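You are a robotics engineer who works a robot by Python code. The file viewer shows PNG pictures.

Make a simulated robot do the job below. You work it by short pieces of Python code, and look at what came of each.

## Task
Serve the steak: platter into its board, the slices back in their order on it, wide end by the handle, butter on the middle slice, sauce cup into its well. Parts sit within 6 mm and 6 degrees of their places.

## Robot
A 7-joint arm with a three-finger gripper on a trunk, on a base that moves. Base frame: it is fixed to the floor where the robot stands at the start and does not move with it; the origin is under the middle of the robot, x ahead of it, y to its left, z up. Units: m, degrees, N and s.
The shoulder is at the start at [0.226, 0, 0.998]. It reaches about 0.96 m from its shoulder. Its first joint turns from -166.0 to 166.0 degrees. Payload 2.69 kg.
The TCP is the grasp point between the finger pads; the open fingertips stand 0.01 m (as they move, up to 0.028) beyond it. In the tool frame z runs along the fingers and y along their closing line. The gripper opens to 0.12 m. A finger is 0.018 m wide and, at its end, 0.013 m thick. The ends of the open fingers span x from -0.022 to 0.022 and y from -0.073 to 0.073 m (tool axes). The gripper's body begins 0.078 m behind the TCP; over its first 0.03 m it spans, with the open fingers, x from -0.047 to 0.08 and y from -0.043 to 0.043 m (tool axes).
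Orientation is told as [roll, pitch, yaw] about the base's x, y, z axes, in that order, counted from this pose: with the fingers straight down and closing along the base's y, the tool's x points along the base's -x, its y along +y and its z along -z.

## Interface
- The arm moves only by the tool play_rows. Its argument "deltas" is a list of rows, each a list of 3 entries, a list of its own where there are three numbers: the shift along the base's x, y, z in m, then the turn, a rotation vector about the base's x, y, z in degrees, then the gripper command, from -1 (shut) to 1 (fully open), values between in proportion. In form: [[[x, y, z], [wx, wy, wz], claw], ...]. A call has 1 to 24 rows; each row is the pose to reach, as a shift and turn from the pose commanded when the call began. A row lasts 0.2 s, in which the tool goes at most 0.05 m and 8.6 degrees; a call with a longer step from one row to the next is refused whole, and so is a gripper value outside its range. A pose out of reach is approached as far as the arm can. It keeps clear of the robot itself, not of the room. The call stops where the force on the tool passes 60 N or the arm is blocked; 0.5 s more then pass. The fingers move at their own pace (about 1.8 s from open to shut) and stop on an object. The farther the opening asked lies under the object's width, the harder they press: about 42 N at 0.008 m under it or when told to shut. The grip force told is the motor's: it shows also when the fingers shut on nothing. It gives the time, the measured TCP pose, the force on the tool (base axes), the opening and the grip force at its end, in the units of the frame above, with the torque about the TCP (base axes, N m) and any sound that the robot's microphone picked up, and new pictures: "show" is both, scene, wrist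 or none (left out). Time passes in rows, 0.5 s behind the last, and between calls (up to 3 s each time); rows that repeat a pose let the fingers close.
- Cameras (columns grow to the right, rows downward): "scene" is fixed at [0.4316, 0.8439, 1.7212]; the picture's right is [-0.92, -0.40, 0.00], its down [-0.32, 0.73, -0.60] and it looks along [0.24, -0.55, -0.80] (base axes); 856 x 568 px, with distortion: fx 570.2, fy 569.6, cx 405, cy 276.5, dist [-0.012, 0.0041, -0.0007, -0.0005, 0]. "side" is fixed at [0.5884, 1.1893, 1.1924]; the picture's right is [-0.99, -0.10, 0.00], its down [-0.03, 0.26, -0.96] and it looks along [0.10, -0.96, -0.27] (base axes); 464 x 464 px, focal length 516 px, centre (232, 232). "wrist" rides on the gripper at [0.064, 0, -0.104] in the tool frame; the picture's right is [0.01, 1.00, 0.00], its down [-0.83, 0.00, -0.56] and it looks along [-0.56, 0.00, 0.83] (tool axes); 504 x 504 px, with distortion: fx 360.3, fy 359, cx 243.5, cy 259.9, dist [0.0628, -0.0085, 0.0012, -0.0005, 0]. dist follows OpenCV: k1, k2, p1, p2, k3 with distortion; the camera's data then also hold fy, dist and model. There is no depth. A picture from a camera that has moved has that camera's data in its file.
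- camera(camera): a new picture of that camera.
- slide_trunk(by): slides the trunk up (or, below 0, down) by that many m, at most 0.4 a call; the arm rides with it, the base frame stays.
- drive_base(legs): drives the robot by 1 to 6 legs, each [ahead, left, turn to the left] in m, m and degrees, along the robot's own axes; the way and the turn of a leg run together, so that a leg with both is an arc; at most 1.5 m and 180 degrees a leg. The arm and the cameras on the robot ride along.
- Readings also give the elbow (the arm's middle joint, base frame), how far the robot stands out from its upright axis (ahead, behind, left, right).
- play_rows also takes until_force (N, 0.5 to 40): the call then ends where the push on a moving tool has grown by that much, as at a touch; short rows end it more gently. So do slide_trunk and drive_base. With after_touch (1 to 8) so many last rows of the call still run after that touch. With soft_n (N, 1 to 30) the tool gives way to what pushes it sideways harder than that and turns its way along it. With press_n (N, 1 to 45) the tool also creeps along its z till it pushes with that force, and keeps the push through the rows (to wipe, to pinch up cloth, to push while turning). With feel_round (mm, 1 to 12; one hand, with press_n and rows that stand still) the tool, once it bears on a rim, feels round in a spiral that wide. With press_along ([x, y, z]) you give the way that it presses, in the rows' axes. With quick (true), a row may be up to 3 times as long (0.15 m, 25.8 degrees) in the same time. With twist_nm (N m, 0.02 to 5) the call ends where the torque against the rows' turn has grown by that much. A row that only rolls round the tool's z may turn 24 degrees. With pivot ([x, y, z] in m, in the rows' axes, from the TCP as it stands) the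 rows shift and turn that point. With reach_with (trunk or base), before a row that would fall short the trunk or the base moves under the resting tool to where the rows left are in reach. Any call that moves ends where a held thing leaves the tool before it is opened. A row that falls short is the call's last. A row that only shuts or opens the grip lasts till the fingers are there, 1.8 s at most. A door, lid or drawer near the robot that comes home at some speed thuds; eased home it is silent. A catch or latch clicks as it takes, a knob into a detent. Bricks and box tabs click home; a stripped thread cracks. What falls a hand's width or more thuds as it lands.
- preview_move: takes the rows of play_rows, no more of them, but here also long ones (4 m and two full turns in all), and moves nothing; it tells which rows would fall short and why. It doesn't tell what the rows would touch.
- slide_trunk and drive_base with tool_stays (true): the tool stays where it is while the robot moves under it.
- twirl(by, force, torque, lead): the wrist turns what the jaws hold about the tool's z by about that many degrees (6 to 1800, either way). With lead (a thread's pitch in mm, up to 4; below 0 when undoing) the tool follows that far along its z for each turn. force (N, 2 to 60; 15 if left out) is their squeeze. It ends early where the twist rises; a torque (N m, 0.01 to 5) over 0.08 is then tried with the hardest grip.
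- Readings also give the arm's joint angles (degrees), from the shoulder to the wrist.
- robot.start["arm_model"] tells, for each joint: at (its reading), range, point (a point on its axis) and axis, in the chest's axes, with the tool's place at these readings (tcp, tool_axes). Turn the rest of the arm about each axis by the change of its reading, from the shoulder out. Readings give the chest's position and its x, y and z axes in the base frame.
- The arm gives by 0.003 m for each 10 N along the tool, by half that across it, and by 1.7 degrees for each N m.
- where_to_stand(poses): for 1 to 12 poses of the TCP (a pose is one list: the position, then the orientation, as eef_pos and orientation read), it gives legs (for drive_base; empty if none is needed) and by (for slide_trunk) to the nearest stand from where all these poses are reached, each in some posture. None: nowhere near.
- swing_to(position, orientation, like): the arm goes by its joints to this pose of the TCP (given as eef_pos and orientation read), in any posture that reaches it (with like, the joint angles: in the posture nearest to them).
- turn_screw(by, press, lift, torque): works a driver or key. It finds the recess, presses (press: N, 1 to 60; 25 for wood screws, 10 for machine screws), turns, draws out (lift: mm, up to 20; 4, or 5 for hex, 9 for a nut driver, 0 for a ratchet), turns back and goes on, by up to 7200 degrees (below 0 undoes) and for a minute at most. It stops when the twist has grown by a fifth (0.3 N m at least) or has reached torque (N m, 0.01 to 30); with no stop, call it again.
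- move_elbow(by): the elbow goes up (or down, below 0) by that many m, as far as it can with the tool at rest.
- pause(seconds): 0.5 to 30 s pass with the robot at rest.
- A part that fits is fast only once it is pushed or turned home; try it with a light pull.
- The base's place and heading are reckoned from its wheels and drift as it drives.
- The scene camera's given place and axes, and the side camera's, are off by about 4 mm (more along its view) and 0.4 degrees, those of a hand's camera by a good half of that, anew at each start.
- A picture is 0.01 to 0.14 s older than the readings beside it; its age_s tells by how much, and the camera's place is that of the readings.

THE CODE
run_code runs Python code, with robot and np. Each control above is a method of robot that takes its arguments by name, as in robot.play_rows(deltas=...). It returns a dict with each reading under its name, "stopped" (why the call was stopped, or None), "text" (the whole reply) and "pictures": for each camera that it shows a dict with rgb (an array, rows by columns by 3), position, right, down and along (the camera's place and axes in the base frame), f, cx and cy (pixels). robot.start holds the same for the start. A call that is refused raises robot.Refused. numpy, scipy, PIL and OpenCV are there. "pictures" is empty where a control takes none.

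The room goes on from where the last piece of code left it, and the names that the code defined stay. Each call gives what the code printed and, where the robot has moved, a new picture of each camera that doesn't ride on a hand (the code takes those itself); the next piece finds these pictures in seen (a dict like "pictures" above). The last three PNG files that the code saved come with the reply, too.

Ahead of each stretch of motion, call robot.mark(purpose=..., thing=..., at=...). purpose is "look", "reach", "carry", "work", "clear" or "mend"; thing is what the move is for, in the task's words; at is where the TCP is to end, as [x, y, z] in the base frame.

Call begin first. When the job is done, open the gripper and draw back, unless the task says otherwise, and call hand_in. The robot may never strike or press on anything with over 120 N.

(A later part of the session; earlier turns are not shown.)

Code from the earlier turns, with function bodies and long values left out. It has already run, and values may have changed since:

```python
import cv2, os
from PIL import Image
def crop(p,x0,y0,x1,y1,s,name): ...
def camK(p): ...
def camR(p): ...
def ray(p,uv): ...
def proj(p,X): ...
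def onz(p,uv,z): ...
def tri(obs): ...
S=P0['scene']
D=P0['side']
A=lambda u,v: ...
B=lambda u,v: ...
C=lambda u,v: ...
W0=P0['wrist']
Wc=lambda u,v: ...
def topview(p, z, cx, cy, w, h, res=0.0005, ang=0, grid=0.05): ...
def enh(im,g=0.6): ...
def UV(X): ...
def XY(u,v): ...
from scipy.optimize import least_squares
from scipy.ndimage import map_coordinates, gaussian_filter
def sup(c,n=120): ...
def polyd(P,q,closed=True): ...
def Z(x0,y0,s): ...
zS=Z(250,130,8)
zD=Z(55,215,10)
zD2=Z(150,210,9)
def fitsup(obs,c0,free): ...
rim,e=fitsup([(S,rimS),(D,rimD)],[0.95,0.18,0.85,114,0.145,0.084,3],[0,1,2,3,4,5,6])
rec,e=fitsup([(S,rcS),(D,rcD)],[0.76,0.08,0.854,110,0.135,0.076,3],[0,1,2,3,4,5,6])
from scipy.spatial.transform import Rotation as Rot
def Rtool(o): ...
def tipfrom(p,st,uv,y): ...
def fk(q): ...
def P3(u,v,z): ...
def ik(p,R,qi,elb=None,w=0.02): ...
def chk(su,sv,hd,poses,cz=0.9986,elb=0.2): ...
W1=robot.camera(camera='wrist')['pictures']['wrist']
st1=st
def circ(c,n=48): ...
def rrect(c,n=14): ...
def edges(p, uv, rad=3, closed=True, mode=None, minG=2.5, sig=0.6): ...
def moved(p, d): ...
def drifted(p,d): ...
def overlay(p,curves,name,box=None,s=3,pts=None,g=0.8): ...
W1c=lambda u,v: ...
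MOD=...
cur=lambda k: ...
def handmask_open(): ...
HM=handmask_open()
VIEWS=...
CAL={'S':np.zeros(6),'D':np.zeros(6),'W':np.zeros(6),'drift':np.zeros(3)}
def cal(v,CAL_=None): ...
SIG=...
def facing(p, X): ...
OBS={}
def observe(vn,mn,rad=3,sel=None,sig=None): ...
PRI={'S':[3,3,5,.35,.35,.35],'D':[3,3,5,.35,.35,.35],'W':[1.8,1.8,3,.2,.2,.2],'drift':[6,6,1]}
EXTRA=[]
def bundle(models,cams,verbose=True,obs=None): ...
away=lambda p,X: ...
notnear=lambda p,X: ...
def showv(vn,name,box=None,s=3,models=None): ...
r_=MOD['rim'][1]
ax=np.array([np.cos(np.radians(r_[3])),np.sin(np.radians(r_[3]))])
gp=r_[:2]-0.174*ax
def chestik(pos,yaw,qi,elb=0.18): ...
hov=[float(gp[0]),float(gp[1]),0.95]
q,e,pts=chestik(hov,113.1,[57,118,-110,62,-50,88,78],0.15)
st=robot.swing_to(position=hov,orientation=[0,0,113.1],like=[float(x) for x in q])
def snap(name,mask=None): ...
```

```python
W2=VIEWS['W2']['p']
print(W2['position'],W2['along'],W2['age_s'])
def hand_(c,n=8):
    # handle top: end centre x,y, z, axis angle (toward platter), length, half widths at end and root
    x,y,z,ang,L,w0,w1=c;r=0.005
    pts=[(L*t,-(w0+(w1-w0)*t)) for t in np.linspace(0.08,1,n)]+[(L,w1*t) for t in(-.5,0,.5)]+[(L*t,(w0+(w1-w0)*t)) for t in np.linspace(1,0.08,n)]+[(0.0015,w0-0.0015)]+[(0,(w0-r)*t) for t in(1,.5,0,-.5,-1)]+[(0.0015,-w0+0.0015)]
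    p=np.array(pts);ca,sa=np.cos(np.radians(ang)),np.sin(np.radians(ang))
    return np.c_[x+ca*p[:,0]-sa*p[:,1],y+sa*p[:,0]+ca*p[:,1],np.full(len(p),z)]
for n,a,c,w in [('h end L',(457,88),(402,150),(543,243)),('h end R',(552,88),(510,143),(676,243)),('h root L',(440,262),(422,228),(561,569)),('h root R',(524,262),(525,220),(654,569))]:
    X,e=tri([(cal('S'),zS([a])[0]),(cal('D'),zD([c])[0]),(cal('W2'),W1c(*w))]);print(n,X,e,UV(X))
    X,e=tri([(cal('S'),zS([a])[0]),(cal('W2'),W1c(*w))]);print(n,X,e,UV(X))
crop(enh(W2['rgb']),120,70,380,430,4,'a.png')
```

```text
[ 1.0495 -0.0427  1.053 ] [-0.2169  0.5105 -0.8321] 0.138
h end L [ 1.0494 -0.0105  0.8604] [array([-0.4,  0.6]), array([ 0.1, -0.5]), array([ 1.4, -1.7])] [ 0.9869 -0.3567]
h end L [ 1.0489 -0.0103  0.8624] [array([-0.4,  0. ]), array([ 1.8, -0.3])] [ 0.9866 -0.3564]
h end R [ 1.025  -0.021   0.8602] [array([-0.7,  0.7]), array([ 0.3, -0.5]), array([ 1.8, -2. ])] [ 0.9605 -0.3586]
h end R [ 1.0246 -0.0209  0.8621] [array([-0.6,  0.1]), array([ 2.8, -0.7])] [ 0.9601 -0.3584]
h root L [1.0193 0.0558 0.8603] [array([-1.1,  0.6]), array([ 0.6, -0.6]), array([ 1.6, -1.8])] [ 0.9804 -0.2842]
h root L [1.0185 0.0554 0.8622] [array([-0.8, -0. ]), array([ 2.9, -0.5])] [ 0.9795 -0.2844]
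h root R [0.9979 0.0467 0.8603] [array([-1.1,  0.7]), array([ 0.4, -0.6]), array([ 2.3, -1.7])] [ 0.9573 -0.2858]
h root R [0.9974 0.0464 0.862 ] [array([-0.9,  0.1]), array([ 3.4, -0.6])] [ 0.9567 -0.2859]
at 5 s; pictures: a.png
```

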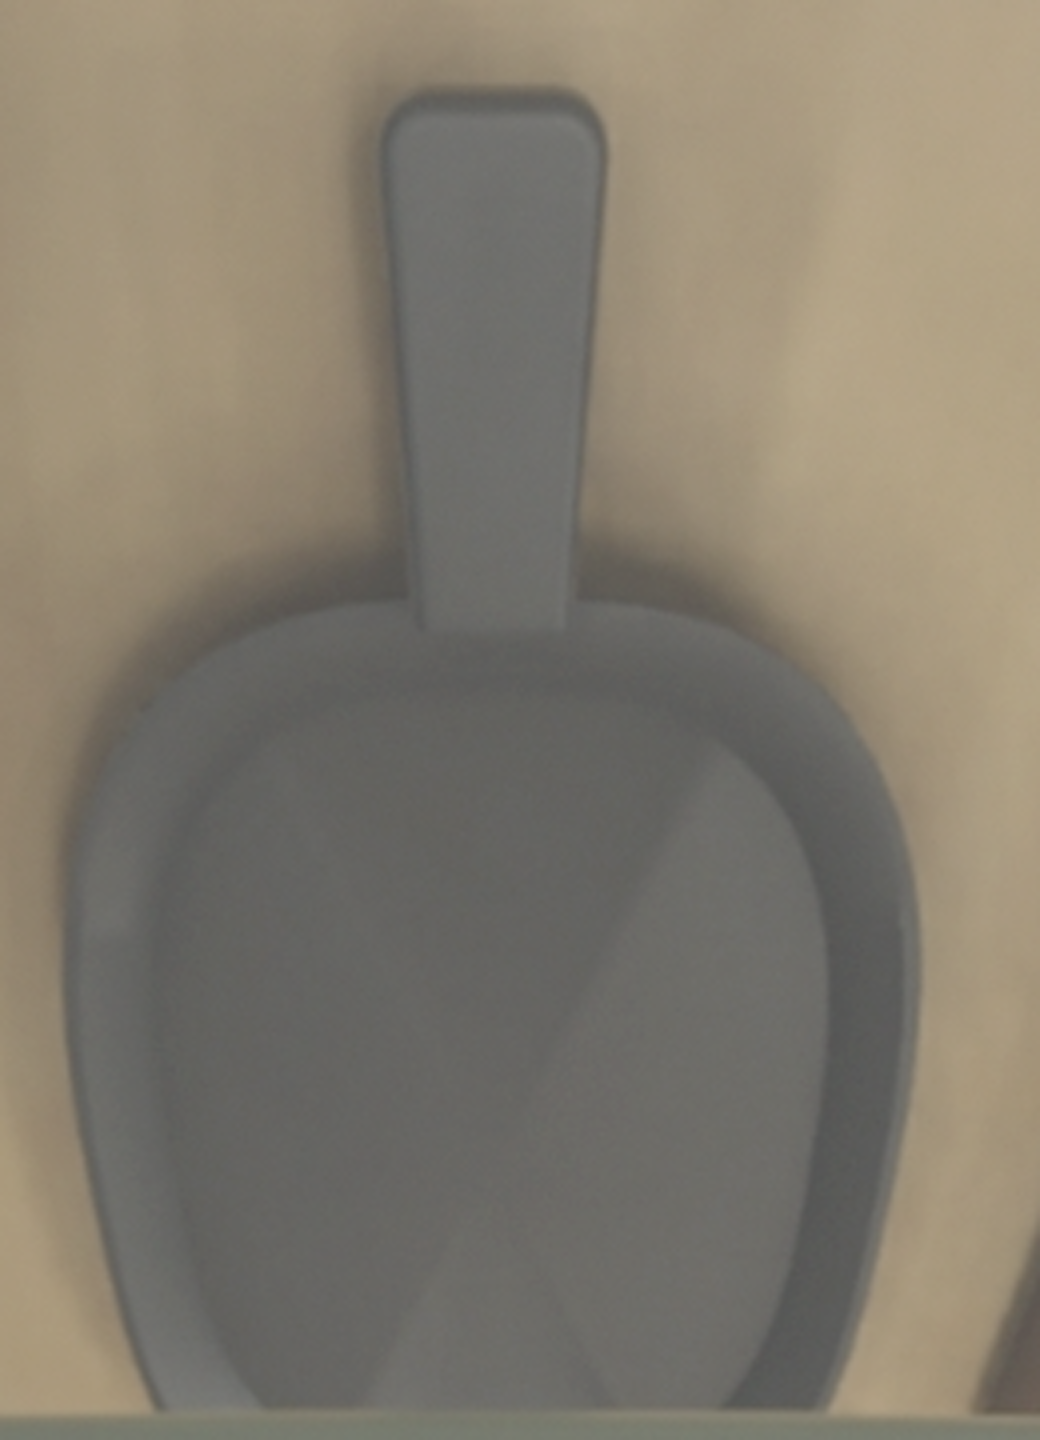

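```python
MOD['hdl']=[hand_,np.array([1.0372,-0.0157,0.860,113.1,0.073,0.0145,0.012])]
SIG['hdl']=SIG['rim']
MOD['rim'][1]=np.array([0.953,0.181,0.854,113.1,0.142,0.082,2.75])
def nothandle(p,X):
    h=MOD['hdl'][1];a=np.radians(h[3]);d=X[:,:2]-h[:2]
    return ~((np.abs(-d[:,0]*np.sin(a)+d[:,1]*np.cos(a))<0.022)&(d[:,0]*np.cos(a)+d[:,1]*np.sin(a)<0.1))
def hsel(p,X):
    h=MOD['hdl'][1];a=np.radians(h[3]);d=X[:,:2]-h[:2]
    return (d[:,0]*np.cos(a)+d[:,1]*np.sin(a)<0.06)&(facing(p,X)<0.02)
for rad in(8,4,3,2):
    for vn in VIEWS:
        observe(vn,'rim',rad if vn=='W2' else min(rad,3),lambda p,X:(facing(p,X)<0.5)&nothandle(p,X))
    for vn in('S','D','W2'): observe(vn,'hdl',rad if vn=='W2' else min(rad,3),hsel)
    r=bundle(['cb','cup','dish','bd','rim','hdl'],['S','D','W','drift'],verbose=rad==2,obs=lambda k:k[1] not in('rec','well'))
showv('S','a.png',(240,120,490,300),5);showv('W2','b.png',None,2.5);showv('D','c.png',(50,200,300,320),5);
```

```text
{('S', 'cb'): (72, 0.17), ('S', 'cup'): (48, 0.19), ('S', 'dish'): (48, 0.08), ('S', 'bd'): (51, 0.11), ('S', 'rim'): (98, 0.1), ('D', 'cb'): (49, 0.19), ('D', 'cup'): (46, 0.3), ('D', 'dish'): (26, 0.09), ('D', 'bd'): (36, 0.09), ('D', 'rim'): (86, 0.12), ('W0', 'cb'): (35, 0.16), ('W0', 'cup'): (48, 0.18), ('W0', 'dish'): (10, 0.08), ('W0', 'bd'): (15, 0.04), ('W0', 'rim'): (3, 0.1), ('W1', 'cb'): (71, 0.16), ('W1', 'cup'): (41, 0.28), ('W1', 'dish'): (37, 0.09), ('W1', 'rim'): (8, 0.18), ('W2', 'rim'): (71, 0.09), ('S', 'hdl'): (13, 0.1), ('D', 'hdl'): (14, 0.3), ('W2', 'hdl'): (12, 0.13)}
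S [ 1.31  0.56  8.83 -0.09 -0.08  0.17]
D [-0.69  0.19  2.93  0.23  0.14 -0.23]
W [ 1.43  0.95 -2.21  0.08  0.13 -0.13]
drift [-1.04  0.19 -0.25]
cb [ 0.6414  0.5567  0.8491 18.7402  0.1796  0.1344  0.0052] [0.7894 0.3135]
cup [0.6135 0.3377 0.8791 0.0273] [0.6906 0.1159]
dish [0.9173 0.5247 0.8482 0.0451] [1.0391 0.192 ]
bd [  0.7529   0.0456   0.8602 110.056    0.2039   0.1048   0.0224] [ 0.7257 -0.2058]
rim [  0.9524   0.1819   0.8555 113.1207   0.1442   0.0822   2.7571] [ 0.959  -0.1431]
hdl [  1.036   -0.0141   0.862  113.254    0.0761   0.0146   0.0117] [ 0.9732 -0.3558]
at 5 s; pictures: a.png, b.png, c.png
```

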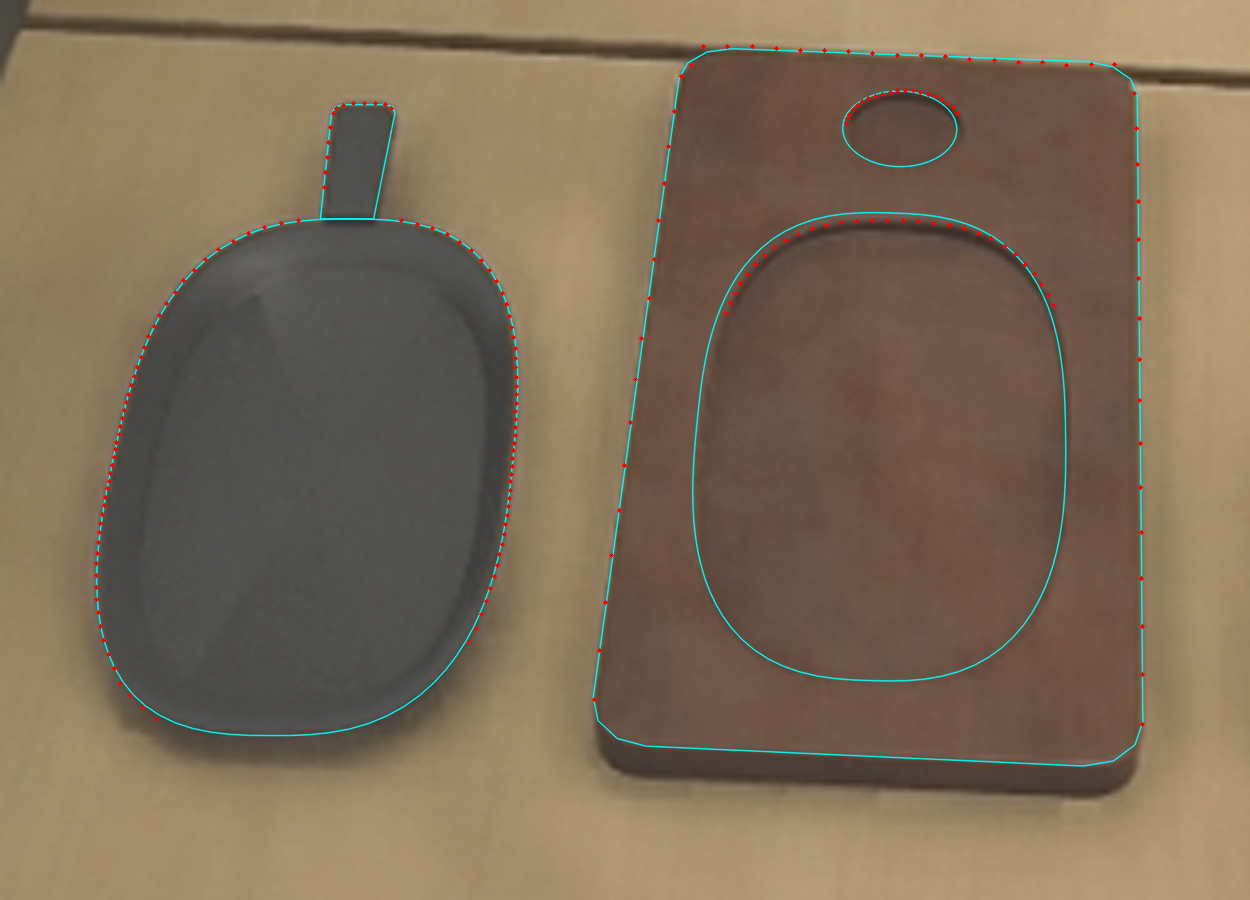

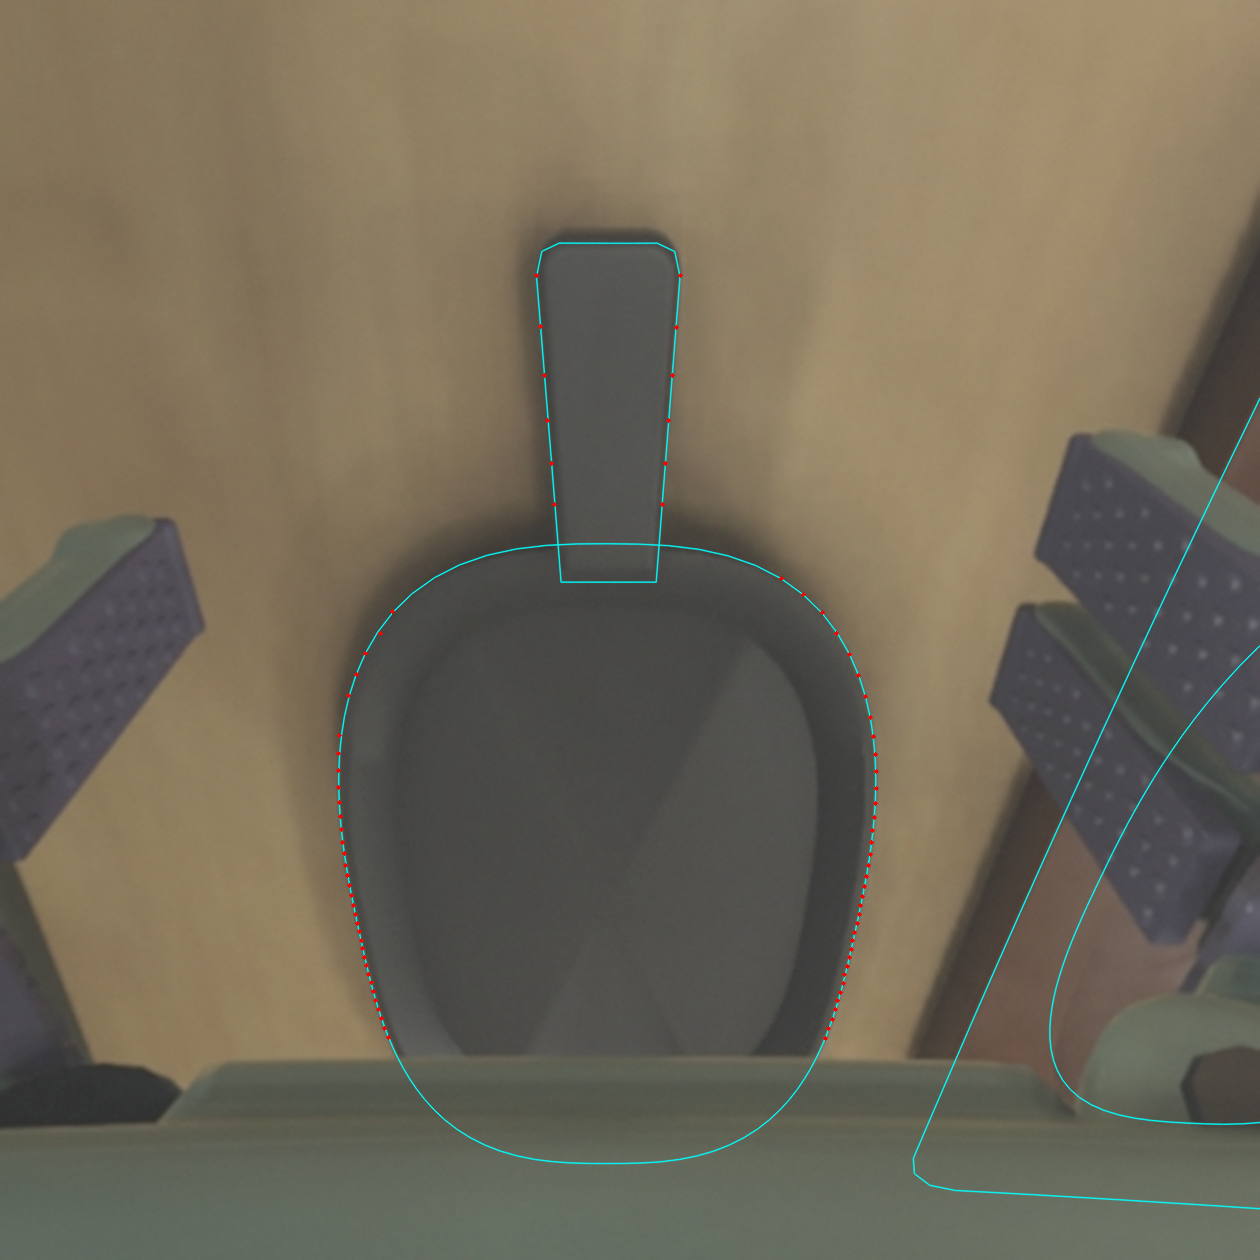

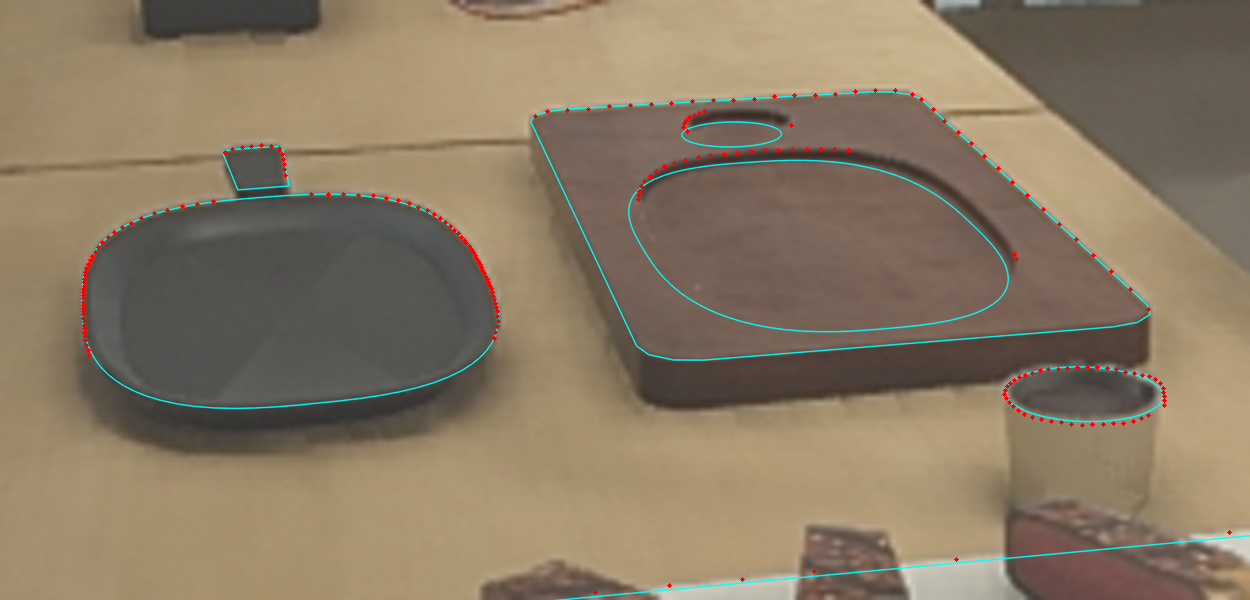

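```python
CMD=dict(p=np.array(hov),R=Rtool([0,0,113.1]),w=0.12)
def claw(w): return float(np.clip(w/0.06-1,-1,1))
def yawR(y): return Rtool([0,0,y])
def mkrows(seq):
    rows=[]
    for p,R,w in seq:
        if np.isscalar(R): R=yawR(R)
        rv=Rot.from_matrix(R@CMD['R'].T).as_rotvec(degrees=True)
        rows.append([[float(x) for x in np.array(p)-CMD['p']],[float(x) for x in rv],claw(w)])
    return rows
def brief(s):
    print({k:s[k] for k in('stopped','clock','eef_pos','orientation','force','ft_torque','grip_width','grasp_force','joint angles','elbow')})
    ex=[l for l in s['text'].split('\n') if not any(l.startswith(k) for k in('clock','eef_pos','orientation','force:','ft_torque','grip_width','grasp_force','joint angles','elbow','trunk travel','robot x','stands out','chest'))]
    if ex:print(ex)
def play(seq,**kw):
    global st
    st=robot.play_rows(deltas=mkrows(seq),**kw)
    p,R,w=seq[-1]
    if st['stopped']: CMD.update(p=np.array(st['eef_pos']),R=Rtool(st['orientation']),w=w)
    else: CMD.update(p=np.array(p,float),R=yawR(R) if np.isscalar(R) else R,w=w)
    brief(st);return st
def ease(n): 
    t=np.arange(1,n+1)/n;return t*t*(3-2*t)
pW=cal('W2')
re_=onz(pW,[W1c(607,549)],0.857)[0];he=onz(pW,[W1c(609,243)],0.863)[0];hr=onz(pW,[W1c(607.5,569)],0.863)[0]
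print(re_,he,hr,np.degrees(np.arctan2(*(hr-he)[1::-1])))
ax=(hr-he)[:2]/np.linalg.norm((hr-he)[:2]);gp=hr[:2]+ax*((re_-hr)[:2]@ax-0.026);print(gp)
tg=np.array([*gp,0.882]);p0=CMD['p'].copy()
play([(p0+(tg-p0)*s,113.1,0.056) for s in ease(5)])
r=snap('W3');showv('W3','a.png',None,2.5,['rim','hdl']);
```

```text
[1.0088 0.0501 0.857 ] [ 1.0359 -0.0143  0.863 ] [1.0077 0.0522 0.863 ] 112.93473716292074
[1.0188 0.0261]
{'stopped': None, 'clock': 6.8, 'eef_pos': [1.0205, 0.0258, 0.8826], 'orientation': [0.0, 0.1, 112.9], 'force': [0.1, -0.5, 0.4], 'ft_torque': [0.0, 0.0, -0.03], 'grip_width': 0.0559, 'grasp_force': 0.0, 'joint angles': [62.8, 110.3, -102.5, 64.7, -66.5, 87.9, 85.5], 'elbow': [0.6691, -0.0577, 1.1167]}
["joints allow a turn about the tool's z of: [90.0, -260.0]"]
at 7 s; pictures: scene, side, a.png
```

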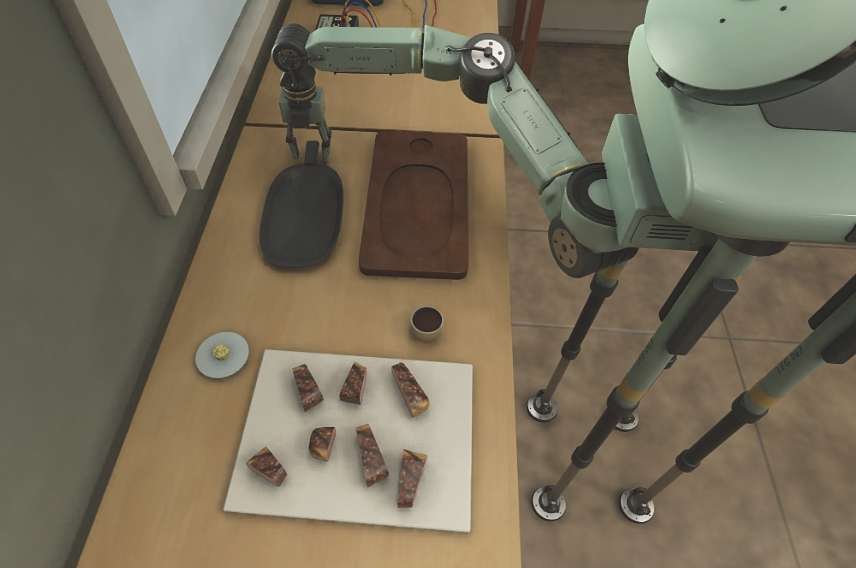

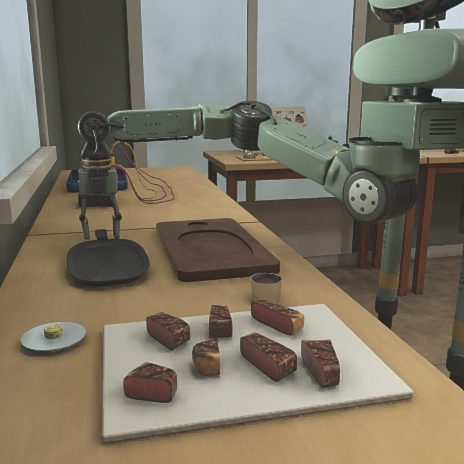

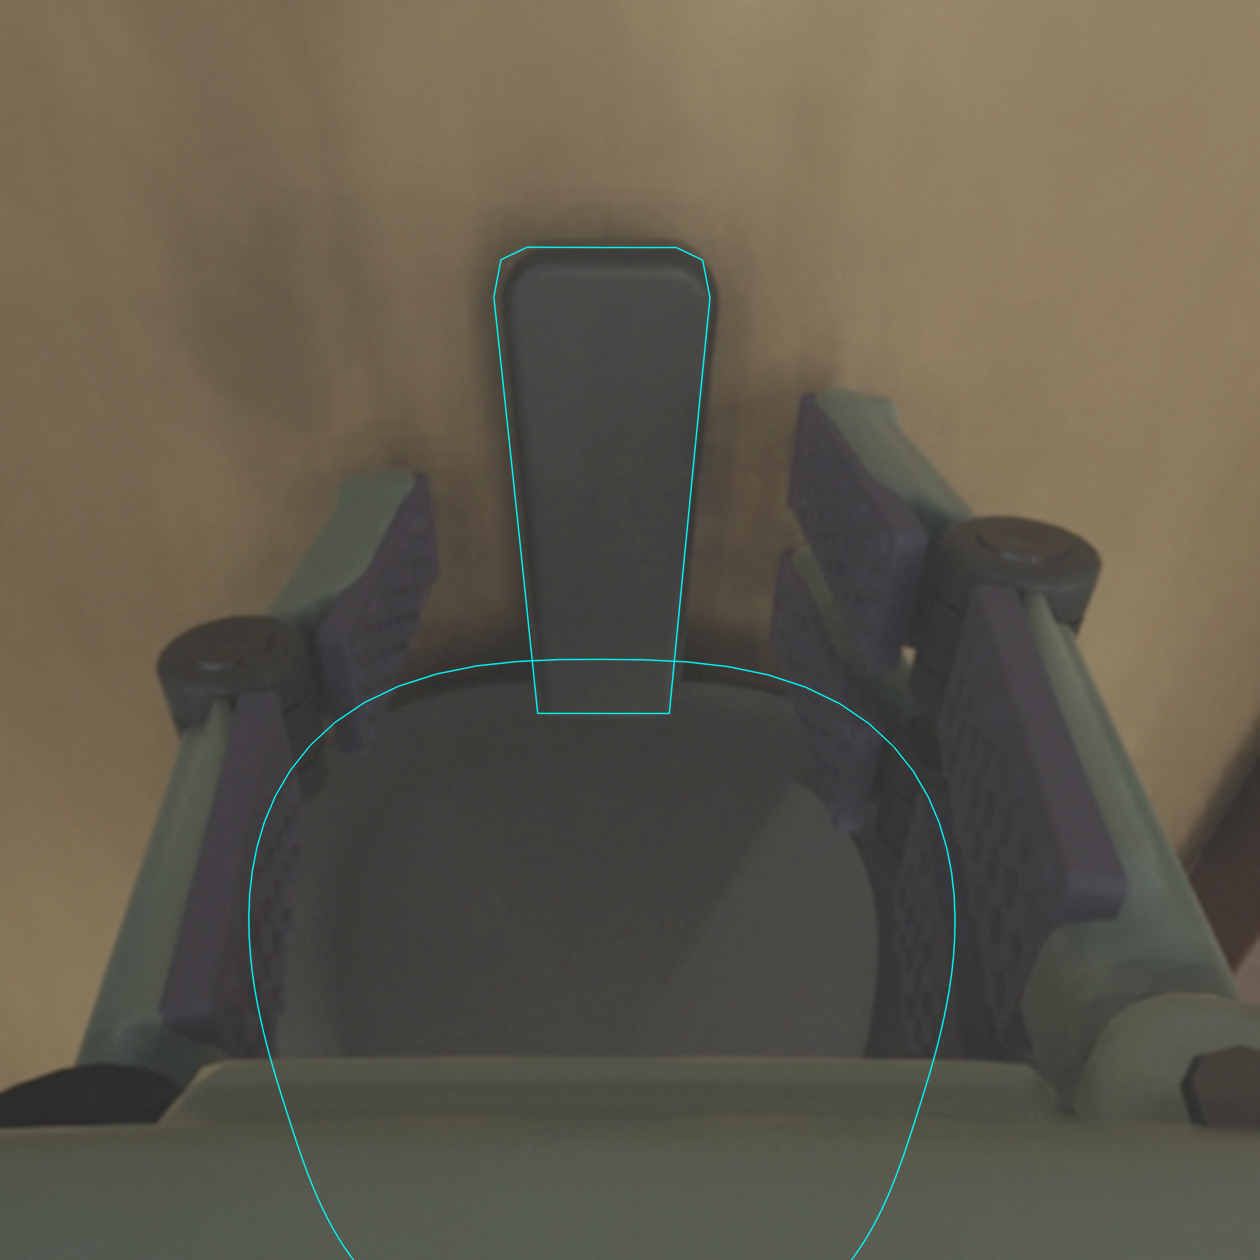

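```python
W3=VIEWS['W3']['p'];seen3=dict(seen)
a=cv2.resize(enh(W3['rgb'],0.5)[140:290,120:380],None,fx=5,fy=5,interpolation=cv2.INTER_CUBIC);Image.fromarray(a).save('a.png')
l=cv2.resize(enh(W1['rgb'],0.55)[160:300,0:110],None,fx=6,fy=6,interpolation=cv2.INTER_CUBIC)
r_=cv2.resize(enh(W0['rgb'],0.55)[160:300,380:490],None,fx=6,fy=6,interpolation=cv2.INTER_CUBIC)
Image.fromarray(np.hstack([l,r_])).save('b.png')
l=cv2.resize(enh(seen['scene']['rgb'],0.7)[110:190,275:345],None,fx=10,fy=10,interpolation=cv2.INTER_CUBIC)
r_=cv2.resize(enh(seen['side']['rgb'],0.7)[185:265,65:135],None,fx=10,fy=10,interpolation=cv2.INTER_CUBIC)
Image.fromarray(np.hstack([l,r_])).save('c.png')
print(W3['position'],r['eef_pos'] if 'eef_pos' in r else r['text'])
```

```text
[ 1.0448 -0.0333  0.9865] taken
at 7 s; pictures: a.png, b.png, c.png
```

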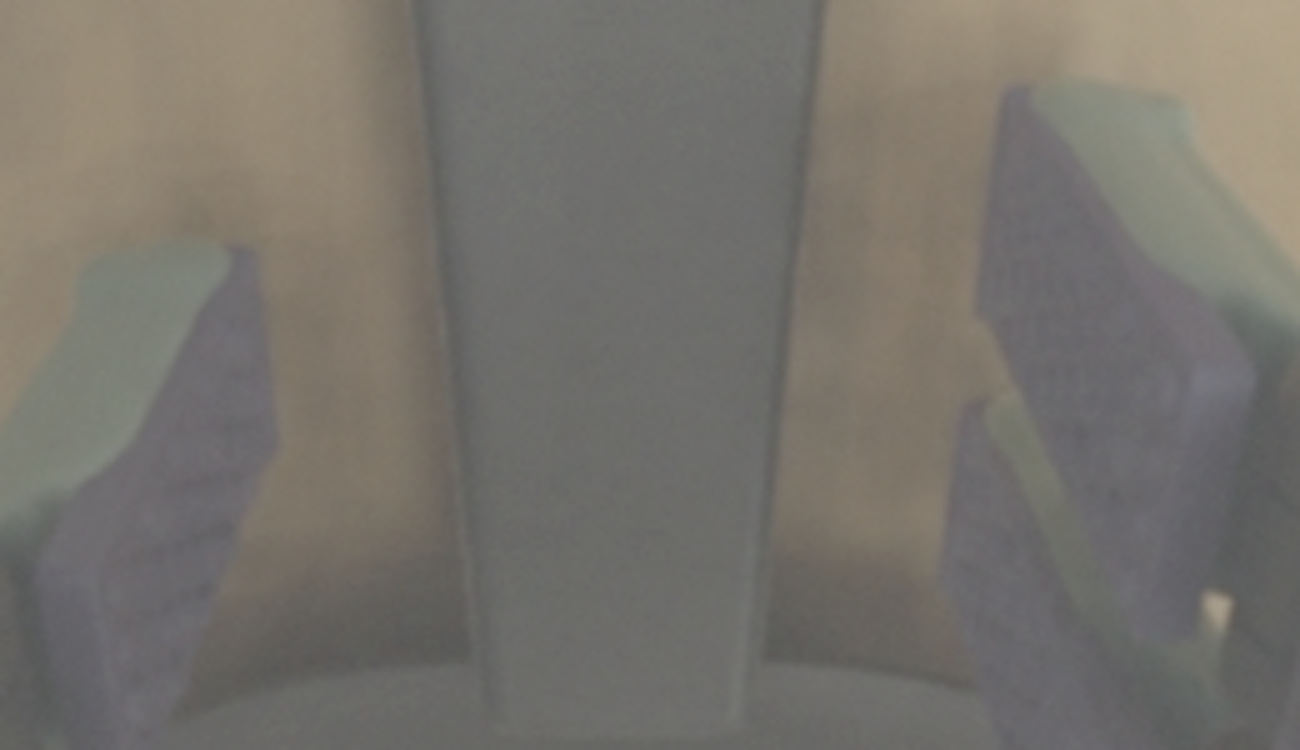

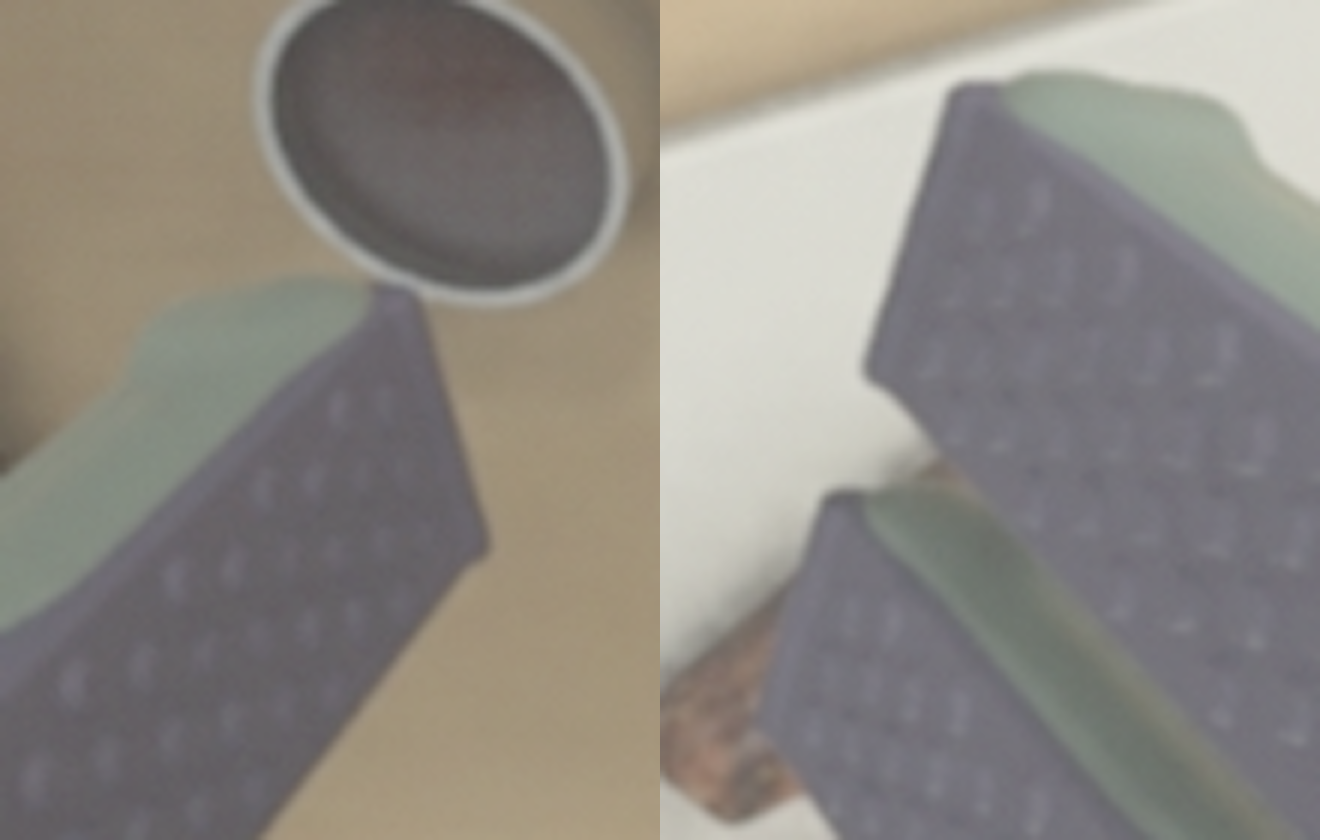

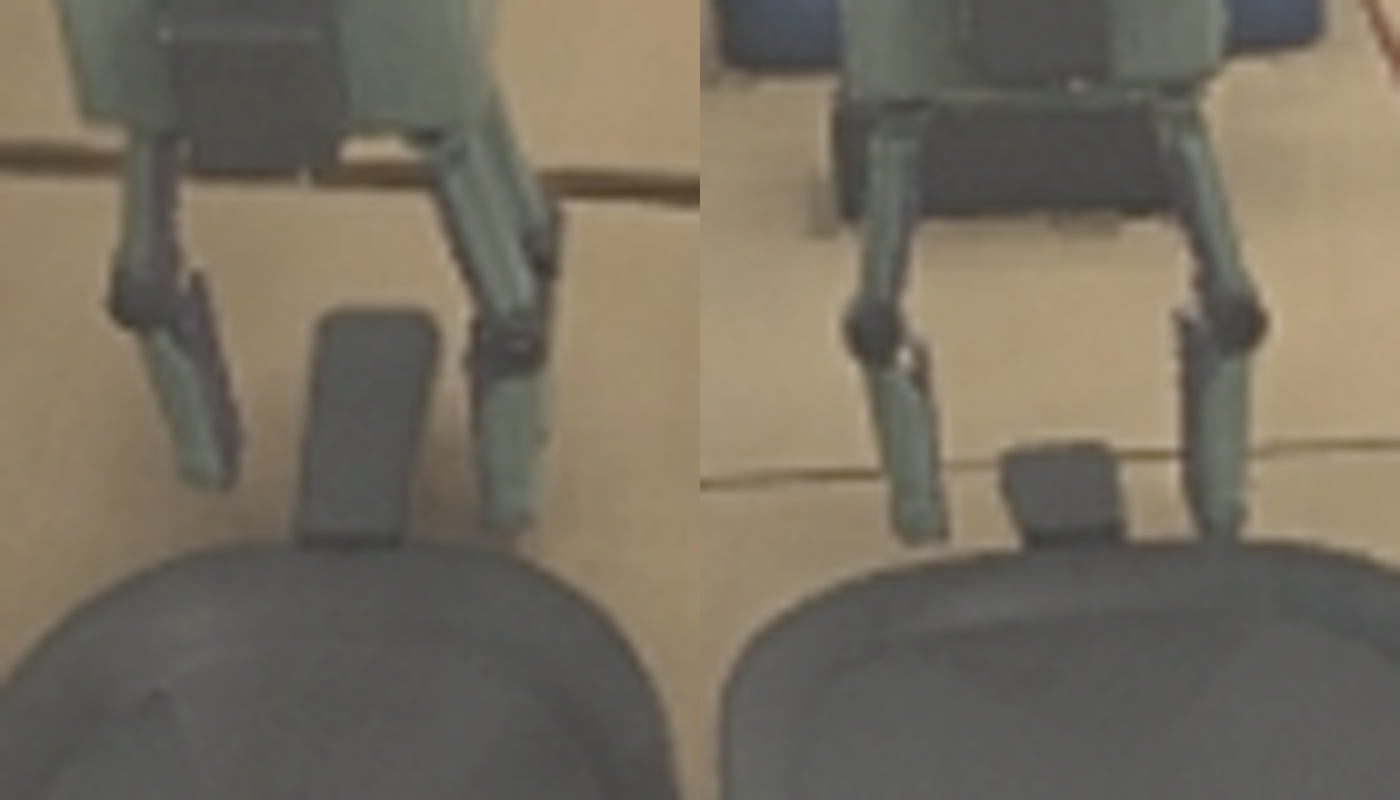

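```python
# tool-frame camera from a view
def toolcam(vn):
    v=VIEWS[vn];s=v['st'];R=Rtool(s['orientation']);p=v['p'];q=dict(p)
    q['position']=R.T@(p['position']-np.array(s['eef_pos']))
    for k in('right','down','along'):q[k]=R.T@p[k]
    return q
VIEWS['W0']['st']=robot.start;VIEWS['W1']['st']=st1
for vn in('W0','W1','W2','W3'):
    q=toolcam(vn);print(vn,q['position'],q['right'],q['along'])
TC=toolcam('W0')
for k in('position','right','down','along'):TC[k]=np.mean([toolcam(vn)[k] for vn in('W0','W1','W2','W3')],0)
tip56=Z(120,140,5)([(260,250),(279,458),(1003,90),(975,317),(961,405),(941,585)])
tip120=np.vstack([Z(0,160,6)([(418,288),(491,548)]),Z(380-110,160,6)([(950,88),(864,372),(828,495),(758,715)])])
CAL['tips']=np.zeros(4);PRI['tips']=[0.7,0.7,0.7,0.7]
def tipsX(w,e,hw): return np.array([(hw,-w/2,e),(-hw,-w/2,e),(.013+hw,w/2,e),(.013-hw,w/2,e),(-.013+hw,w/2,e),(-.013-hw,w/2,e)])
def tipres(c,m):
    p=moved(TC,c['W']);t=c['tips']/1000
    return np.concatenate([(proj(p,tipsX(.1197+t[3],.010+t[0],.0088+t[2]))-tip120).ravel(),(proj(p,tipsX(.0559+t[3],.0273+t[1],.0088+t[2]))-tip56).ravel()])/1.0
EXTRA[:]=[tipres]
m3=np.ones((504,504),np.uint8)
cv2.fillPoly(m3,[np.round(np.array([(0,0),(1260,0),(1260,370),(785,370),(760,650),(775,720),(400,740),(455,570),(440,455),(0,455)])/2.5).astype(np.int32)],0)
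VIEWS['W3']['mask']=m3>0
for vn in('W0','W1','W2','W3'): VIEWS[vn]['key']='n'+vn;CAL['n'+vn]=np.zeros(6)
NK=['nW0','nW1','nW2','nW3']
for rad in(9,5,3,2):
    for vn in VIEWS:
        observe(vn,'rim',rad if vn in('W2','W3') else min(rad,3),lambda p,X:(facing(p,X)<0.9)&nothandle(p,X))
    for vn in('S','D','W2','W3'): observe(vn,'hdl',rad if vn=='W3' else min(rad,3),hsel)
    r=bundle(['cb','cup','dish','bd','rim','hdl'],['S','D','W','drift','tips']+NK,verbose=rad==2,obs=lambda k:k[1] not in('rec','well'))
print(np.round(tipres(CAL,None),1))
showv('W3','a.png',None,2.5,['rim','hdl']);showv('W2','b.png',None,2.5,['rim','hdl','bd']);
```

```text
W0 [ 0.0634  0.     -0.1036] [ 0.0046  1.     -0.0007] [-0.5561  0.0031  0.8312]
W1 [ 0.0648 -0.0002 -0.1036] [0.0033 1.     0.0016] [-0.554   0.0005  0.8325]
W2 [ 0.0646  0.0007 -0.1031] [0.003  1.     0.0007] [-0.5547  0.0012  0.8321]
W3 [ 0.0641  0.0006 -0.1038] [0.0043 1.     0.    ] [-0.5562  0.0023  0.831 ]
{('S', 'cb'): (72, 0.17), ('S', 'cup'): (48, 0.21), ('S', 'dish'): (48, 0.06), ('S', 'bd'): (51, 0.12), ('S', 'rim'): (114, 0.12), ('D', 'cb'): (49, 0.17), ('D', 'cup'): (46, 0.31), ('D', 'dish'): (26, 0.09), ('D', 'bd'): (36, 0.1), ('D', 'rim'): (90, 0.15), ('W0', 'cb'): (35, 0.17), ('W0', 'cup'): (48, 0.17), ('W0', 'dish'): (10, 0.09), ('W0', 'bd'): (15, 0.05), ('W0', 'rim'): (7, 0.18), ('W1', 'cb'): (71, 0.12), ('W1', 'cup'): (41, 0.25), ('W1', 'dish'): (37, 0.07), ('W1', 'rim'): (8, 0.28), ('W2', 'rim'): (70, 0.08), ('S', 'hdl'): (13, 0.24), ('D', 'hdl'): (14, 0.2), ('W2', 'hdl'): (10, 0.08), ('W3', 'hdl'): (10, 0.12)}
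S [ 1.73 -1.14 11.36 -0.15 -0.05  0.09]
D [ 0.75 -0.69  6.36  0.18  0.09 -0.25]
W [-1.19  0.74 -0.55  0.05  0.31 -0.15]
drift [ 0.96  0.95 -0.2 ]
tips [ 0.33 -0.38 -0.01  0.2 ]
nW0 [ 0.11 -0.11  0.21  0.02  0.   -0.  ]
nW1 [ 0.12  0.44 -0.43 -0.02  0.03 -0.02]
nW2 [ 0.42 -0.02 -0.12 -0.    0.03 -0.  ]
nW3 [-0.29 -0.25  0.33  0.01 -0.02  0.  ]
cb [ 0.6423  0.5561  0.8493 18.8834  0.1792  0.1342  0.0052] [0.79   0.3126]
cup [0.6148 0.3374 0.879  0.0272] [0.6918 0.1152]
dish [0.9174 0.5248 0.8483 0.045 ] [1.0393 0.1921]
bd [  0.7544   0.0462   0.8597 110.1209   0.2037   0.1047   0.0219] [ 0.7272 -0.2057]
rim [  0.9531   0.1828   0.8548 113.289    0.1441   0.082    2.7698] [ 0.9599 -0.1425]
hdl [  1.0371  -0.0127   0.8617 113.2543   0.0813   0.0146   0.0113] [ 0.9746 -0.3547]
[-0.1 -0.1  0.3 -0.2  0.5 -0.6 -0.3  0.2 -0.7  0.1 -0.7  1.7 -0.7  0.4  0.  -1.3  0.4  0.1  0.1 -1.   0.4  0.4 -0.3  0.3]
at 7 s; pictures: a.png, b.png
```

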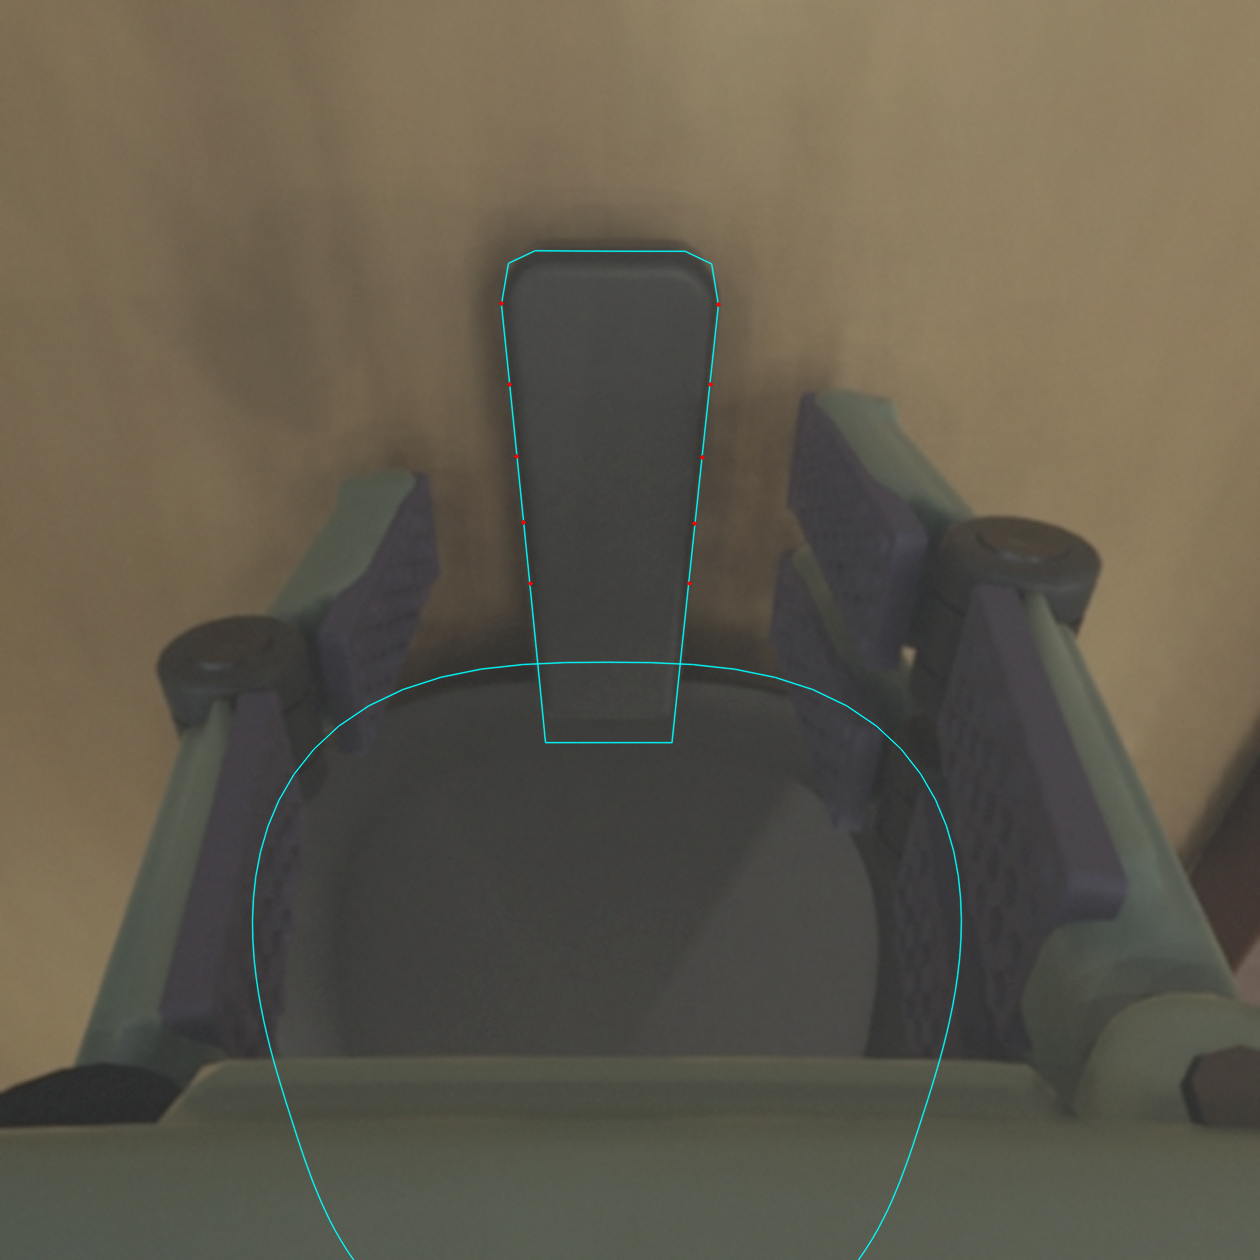

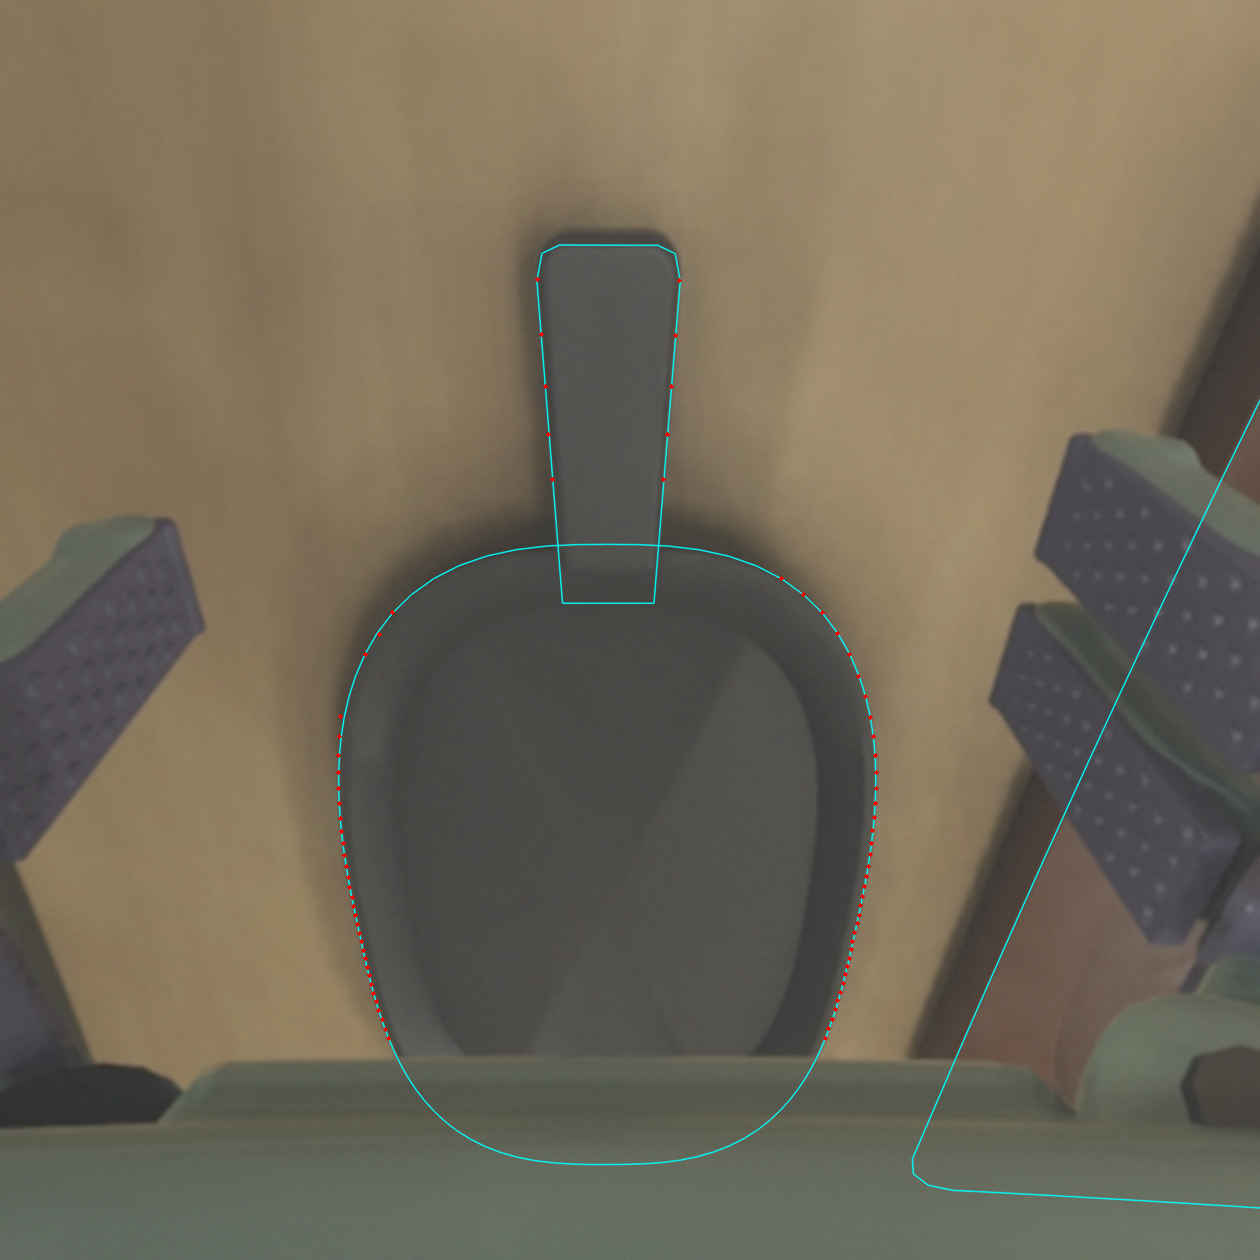

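```python
for n,a,b in [('rim',(607,550),(609,680)),('root',(607.5,569),(609,719)),('end',(609,243),(610,268))]:
    print(n,*tri([(cal('W2'),W1c(*a)),(cal('W3'),W1c(*b))]))
print('board near L top',tri([(cal('S'),B(490,590)),(cal('D'),zD2([(275,553)])[0])]),'bottom',tri([(cal('S'),B(493,617)),(cal('D'),zD2([(277,640)])[0])]))
print(tri([(cal('S'),(503,137)),(cal('D'),C(778,66))]),tri([(cal('S'),(246,125)),(cal('D'),C(84,106))]))
# fingertips in the fixed pictures
R=Rtool(st['orientation']);T=np.array(st['eef_pos'])+tipsX(.0559,.027,.009)@R.T
print((proj(cal('S'),T)-[275,110]+.5)*10,(proj(cal('D'),T)-[65,185]+.5)*10+[700,0])
# board's lower edge in W2 against its top edge
b=MOD['bd'][1].copy()
for z in(0.834,0.838,0.842):
    print(z,UV(onz(cal('W2'),[W1c(1030,765),W1c(912,1052),W1c(1255,215),W1c(1180,420)],z))[:,0])
for z in(0.856,0.86,0.864):
    print(z,UV(onz(cal('W2'),[W1c(1063,815),W1c(955,1055)],z))[:,0])
print(UV(rrect(b))[20:32])
```

```text
rim [1.0117 0.0464 0.8665] [array([ 0.2, -0. ]), array([-0.3,  0. ])]
root [1.0125 0.0445 0.8794] [array([ 0.1, -0. ]), array([-0.2,  0. ])]
end [ 1.0439 -0.028   0.961 ] [array([-0.5,  0. ]), array([ 1.9, -0.1])]
board near L top (array([0.778 , 0.2665, 0.8598]), [array([-1.5, -0.7]), array([1.5, 0.5])]) bottom (array([0.7774, 0.2677, 0.8405]), [array([-1.6, -0.8]), array([1.7, 0.6])])
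(array([ 0.6519, -0.2245,  0.8386]), [array([-0.6, -0.3]), array([0.5, 0.2])]) (array([ 1.2299, -0.0239,  0.8367]), [array([-0.7, -0.3]), array([0.6, 0.2])])
[[242.7569 426.303 ]
 [232.8242 480.7995]
 [497.5915 388.9927]
 [489.8659 442.8641]
 [486.3906 467.1009]
 [478.4754 522.3088]] [[ 945.2833  512.4854]
 [ 948.499   532.2814]
 [1178.5909  481.3998]
 [1184.8253  500.3398]
 [1187.6495  508.9196]
 [1194.1279  528.6008]]
0.834 [0.8303 0.8292 0.8351 0.8312]
0.838 [0.833  0.8319 0.8377 0.8338]
0.842 [0.8357 0.8346 0.8403 0.8365]
0.856 [0.8293 0.8281]
0.86 [0.8323 0.8311]
0.864 [0.8353 0.8341]
[[ 0.6364 -0.4078]
 [ 0.6474 -0.4106]
 [ 0.6585 -0.4104]
 [ 0.6695 -0.4102]
 [ 0.6805 -0.4101]
 [ 0.6916 -0.4099]
 [ 0.7026 -0.4098]
 [ 0.7136 -0.4096]
 [ 0.7246 -0.4095]
 [ 0.7357 -0.4093]
 [ 0.7467 -0.4091]
 [ 0.7577 -0.409 ]]
at 7 s; pictures: none, as the robot has not moved
```

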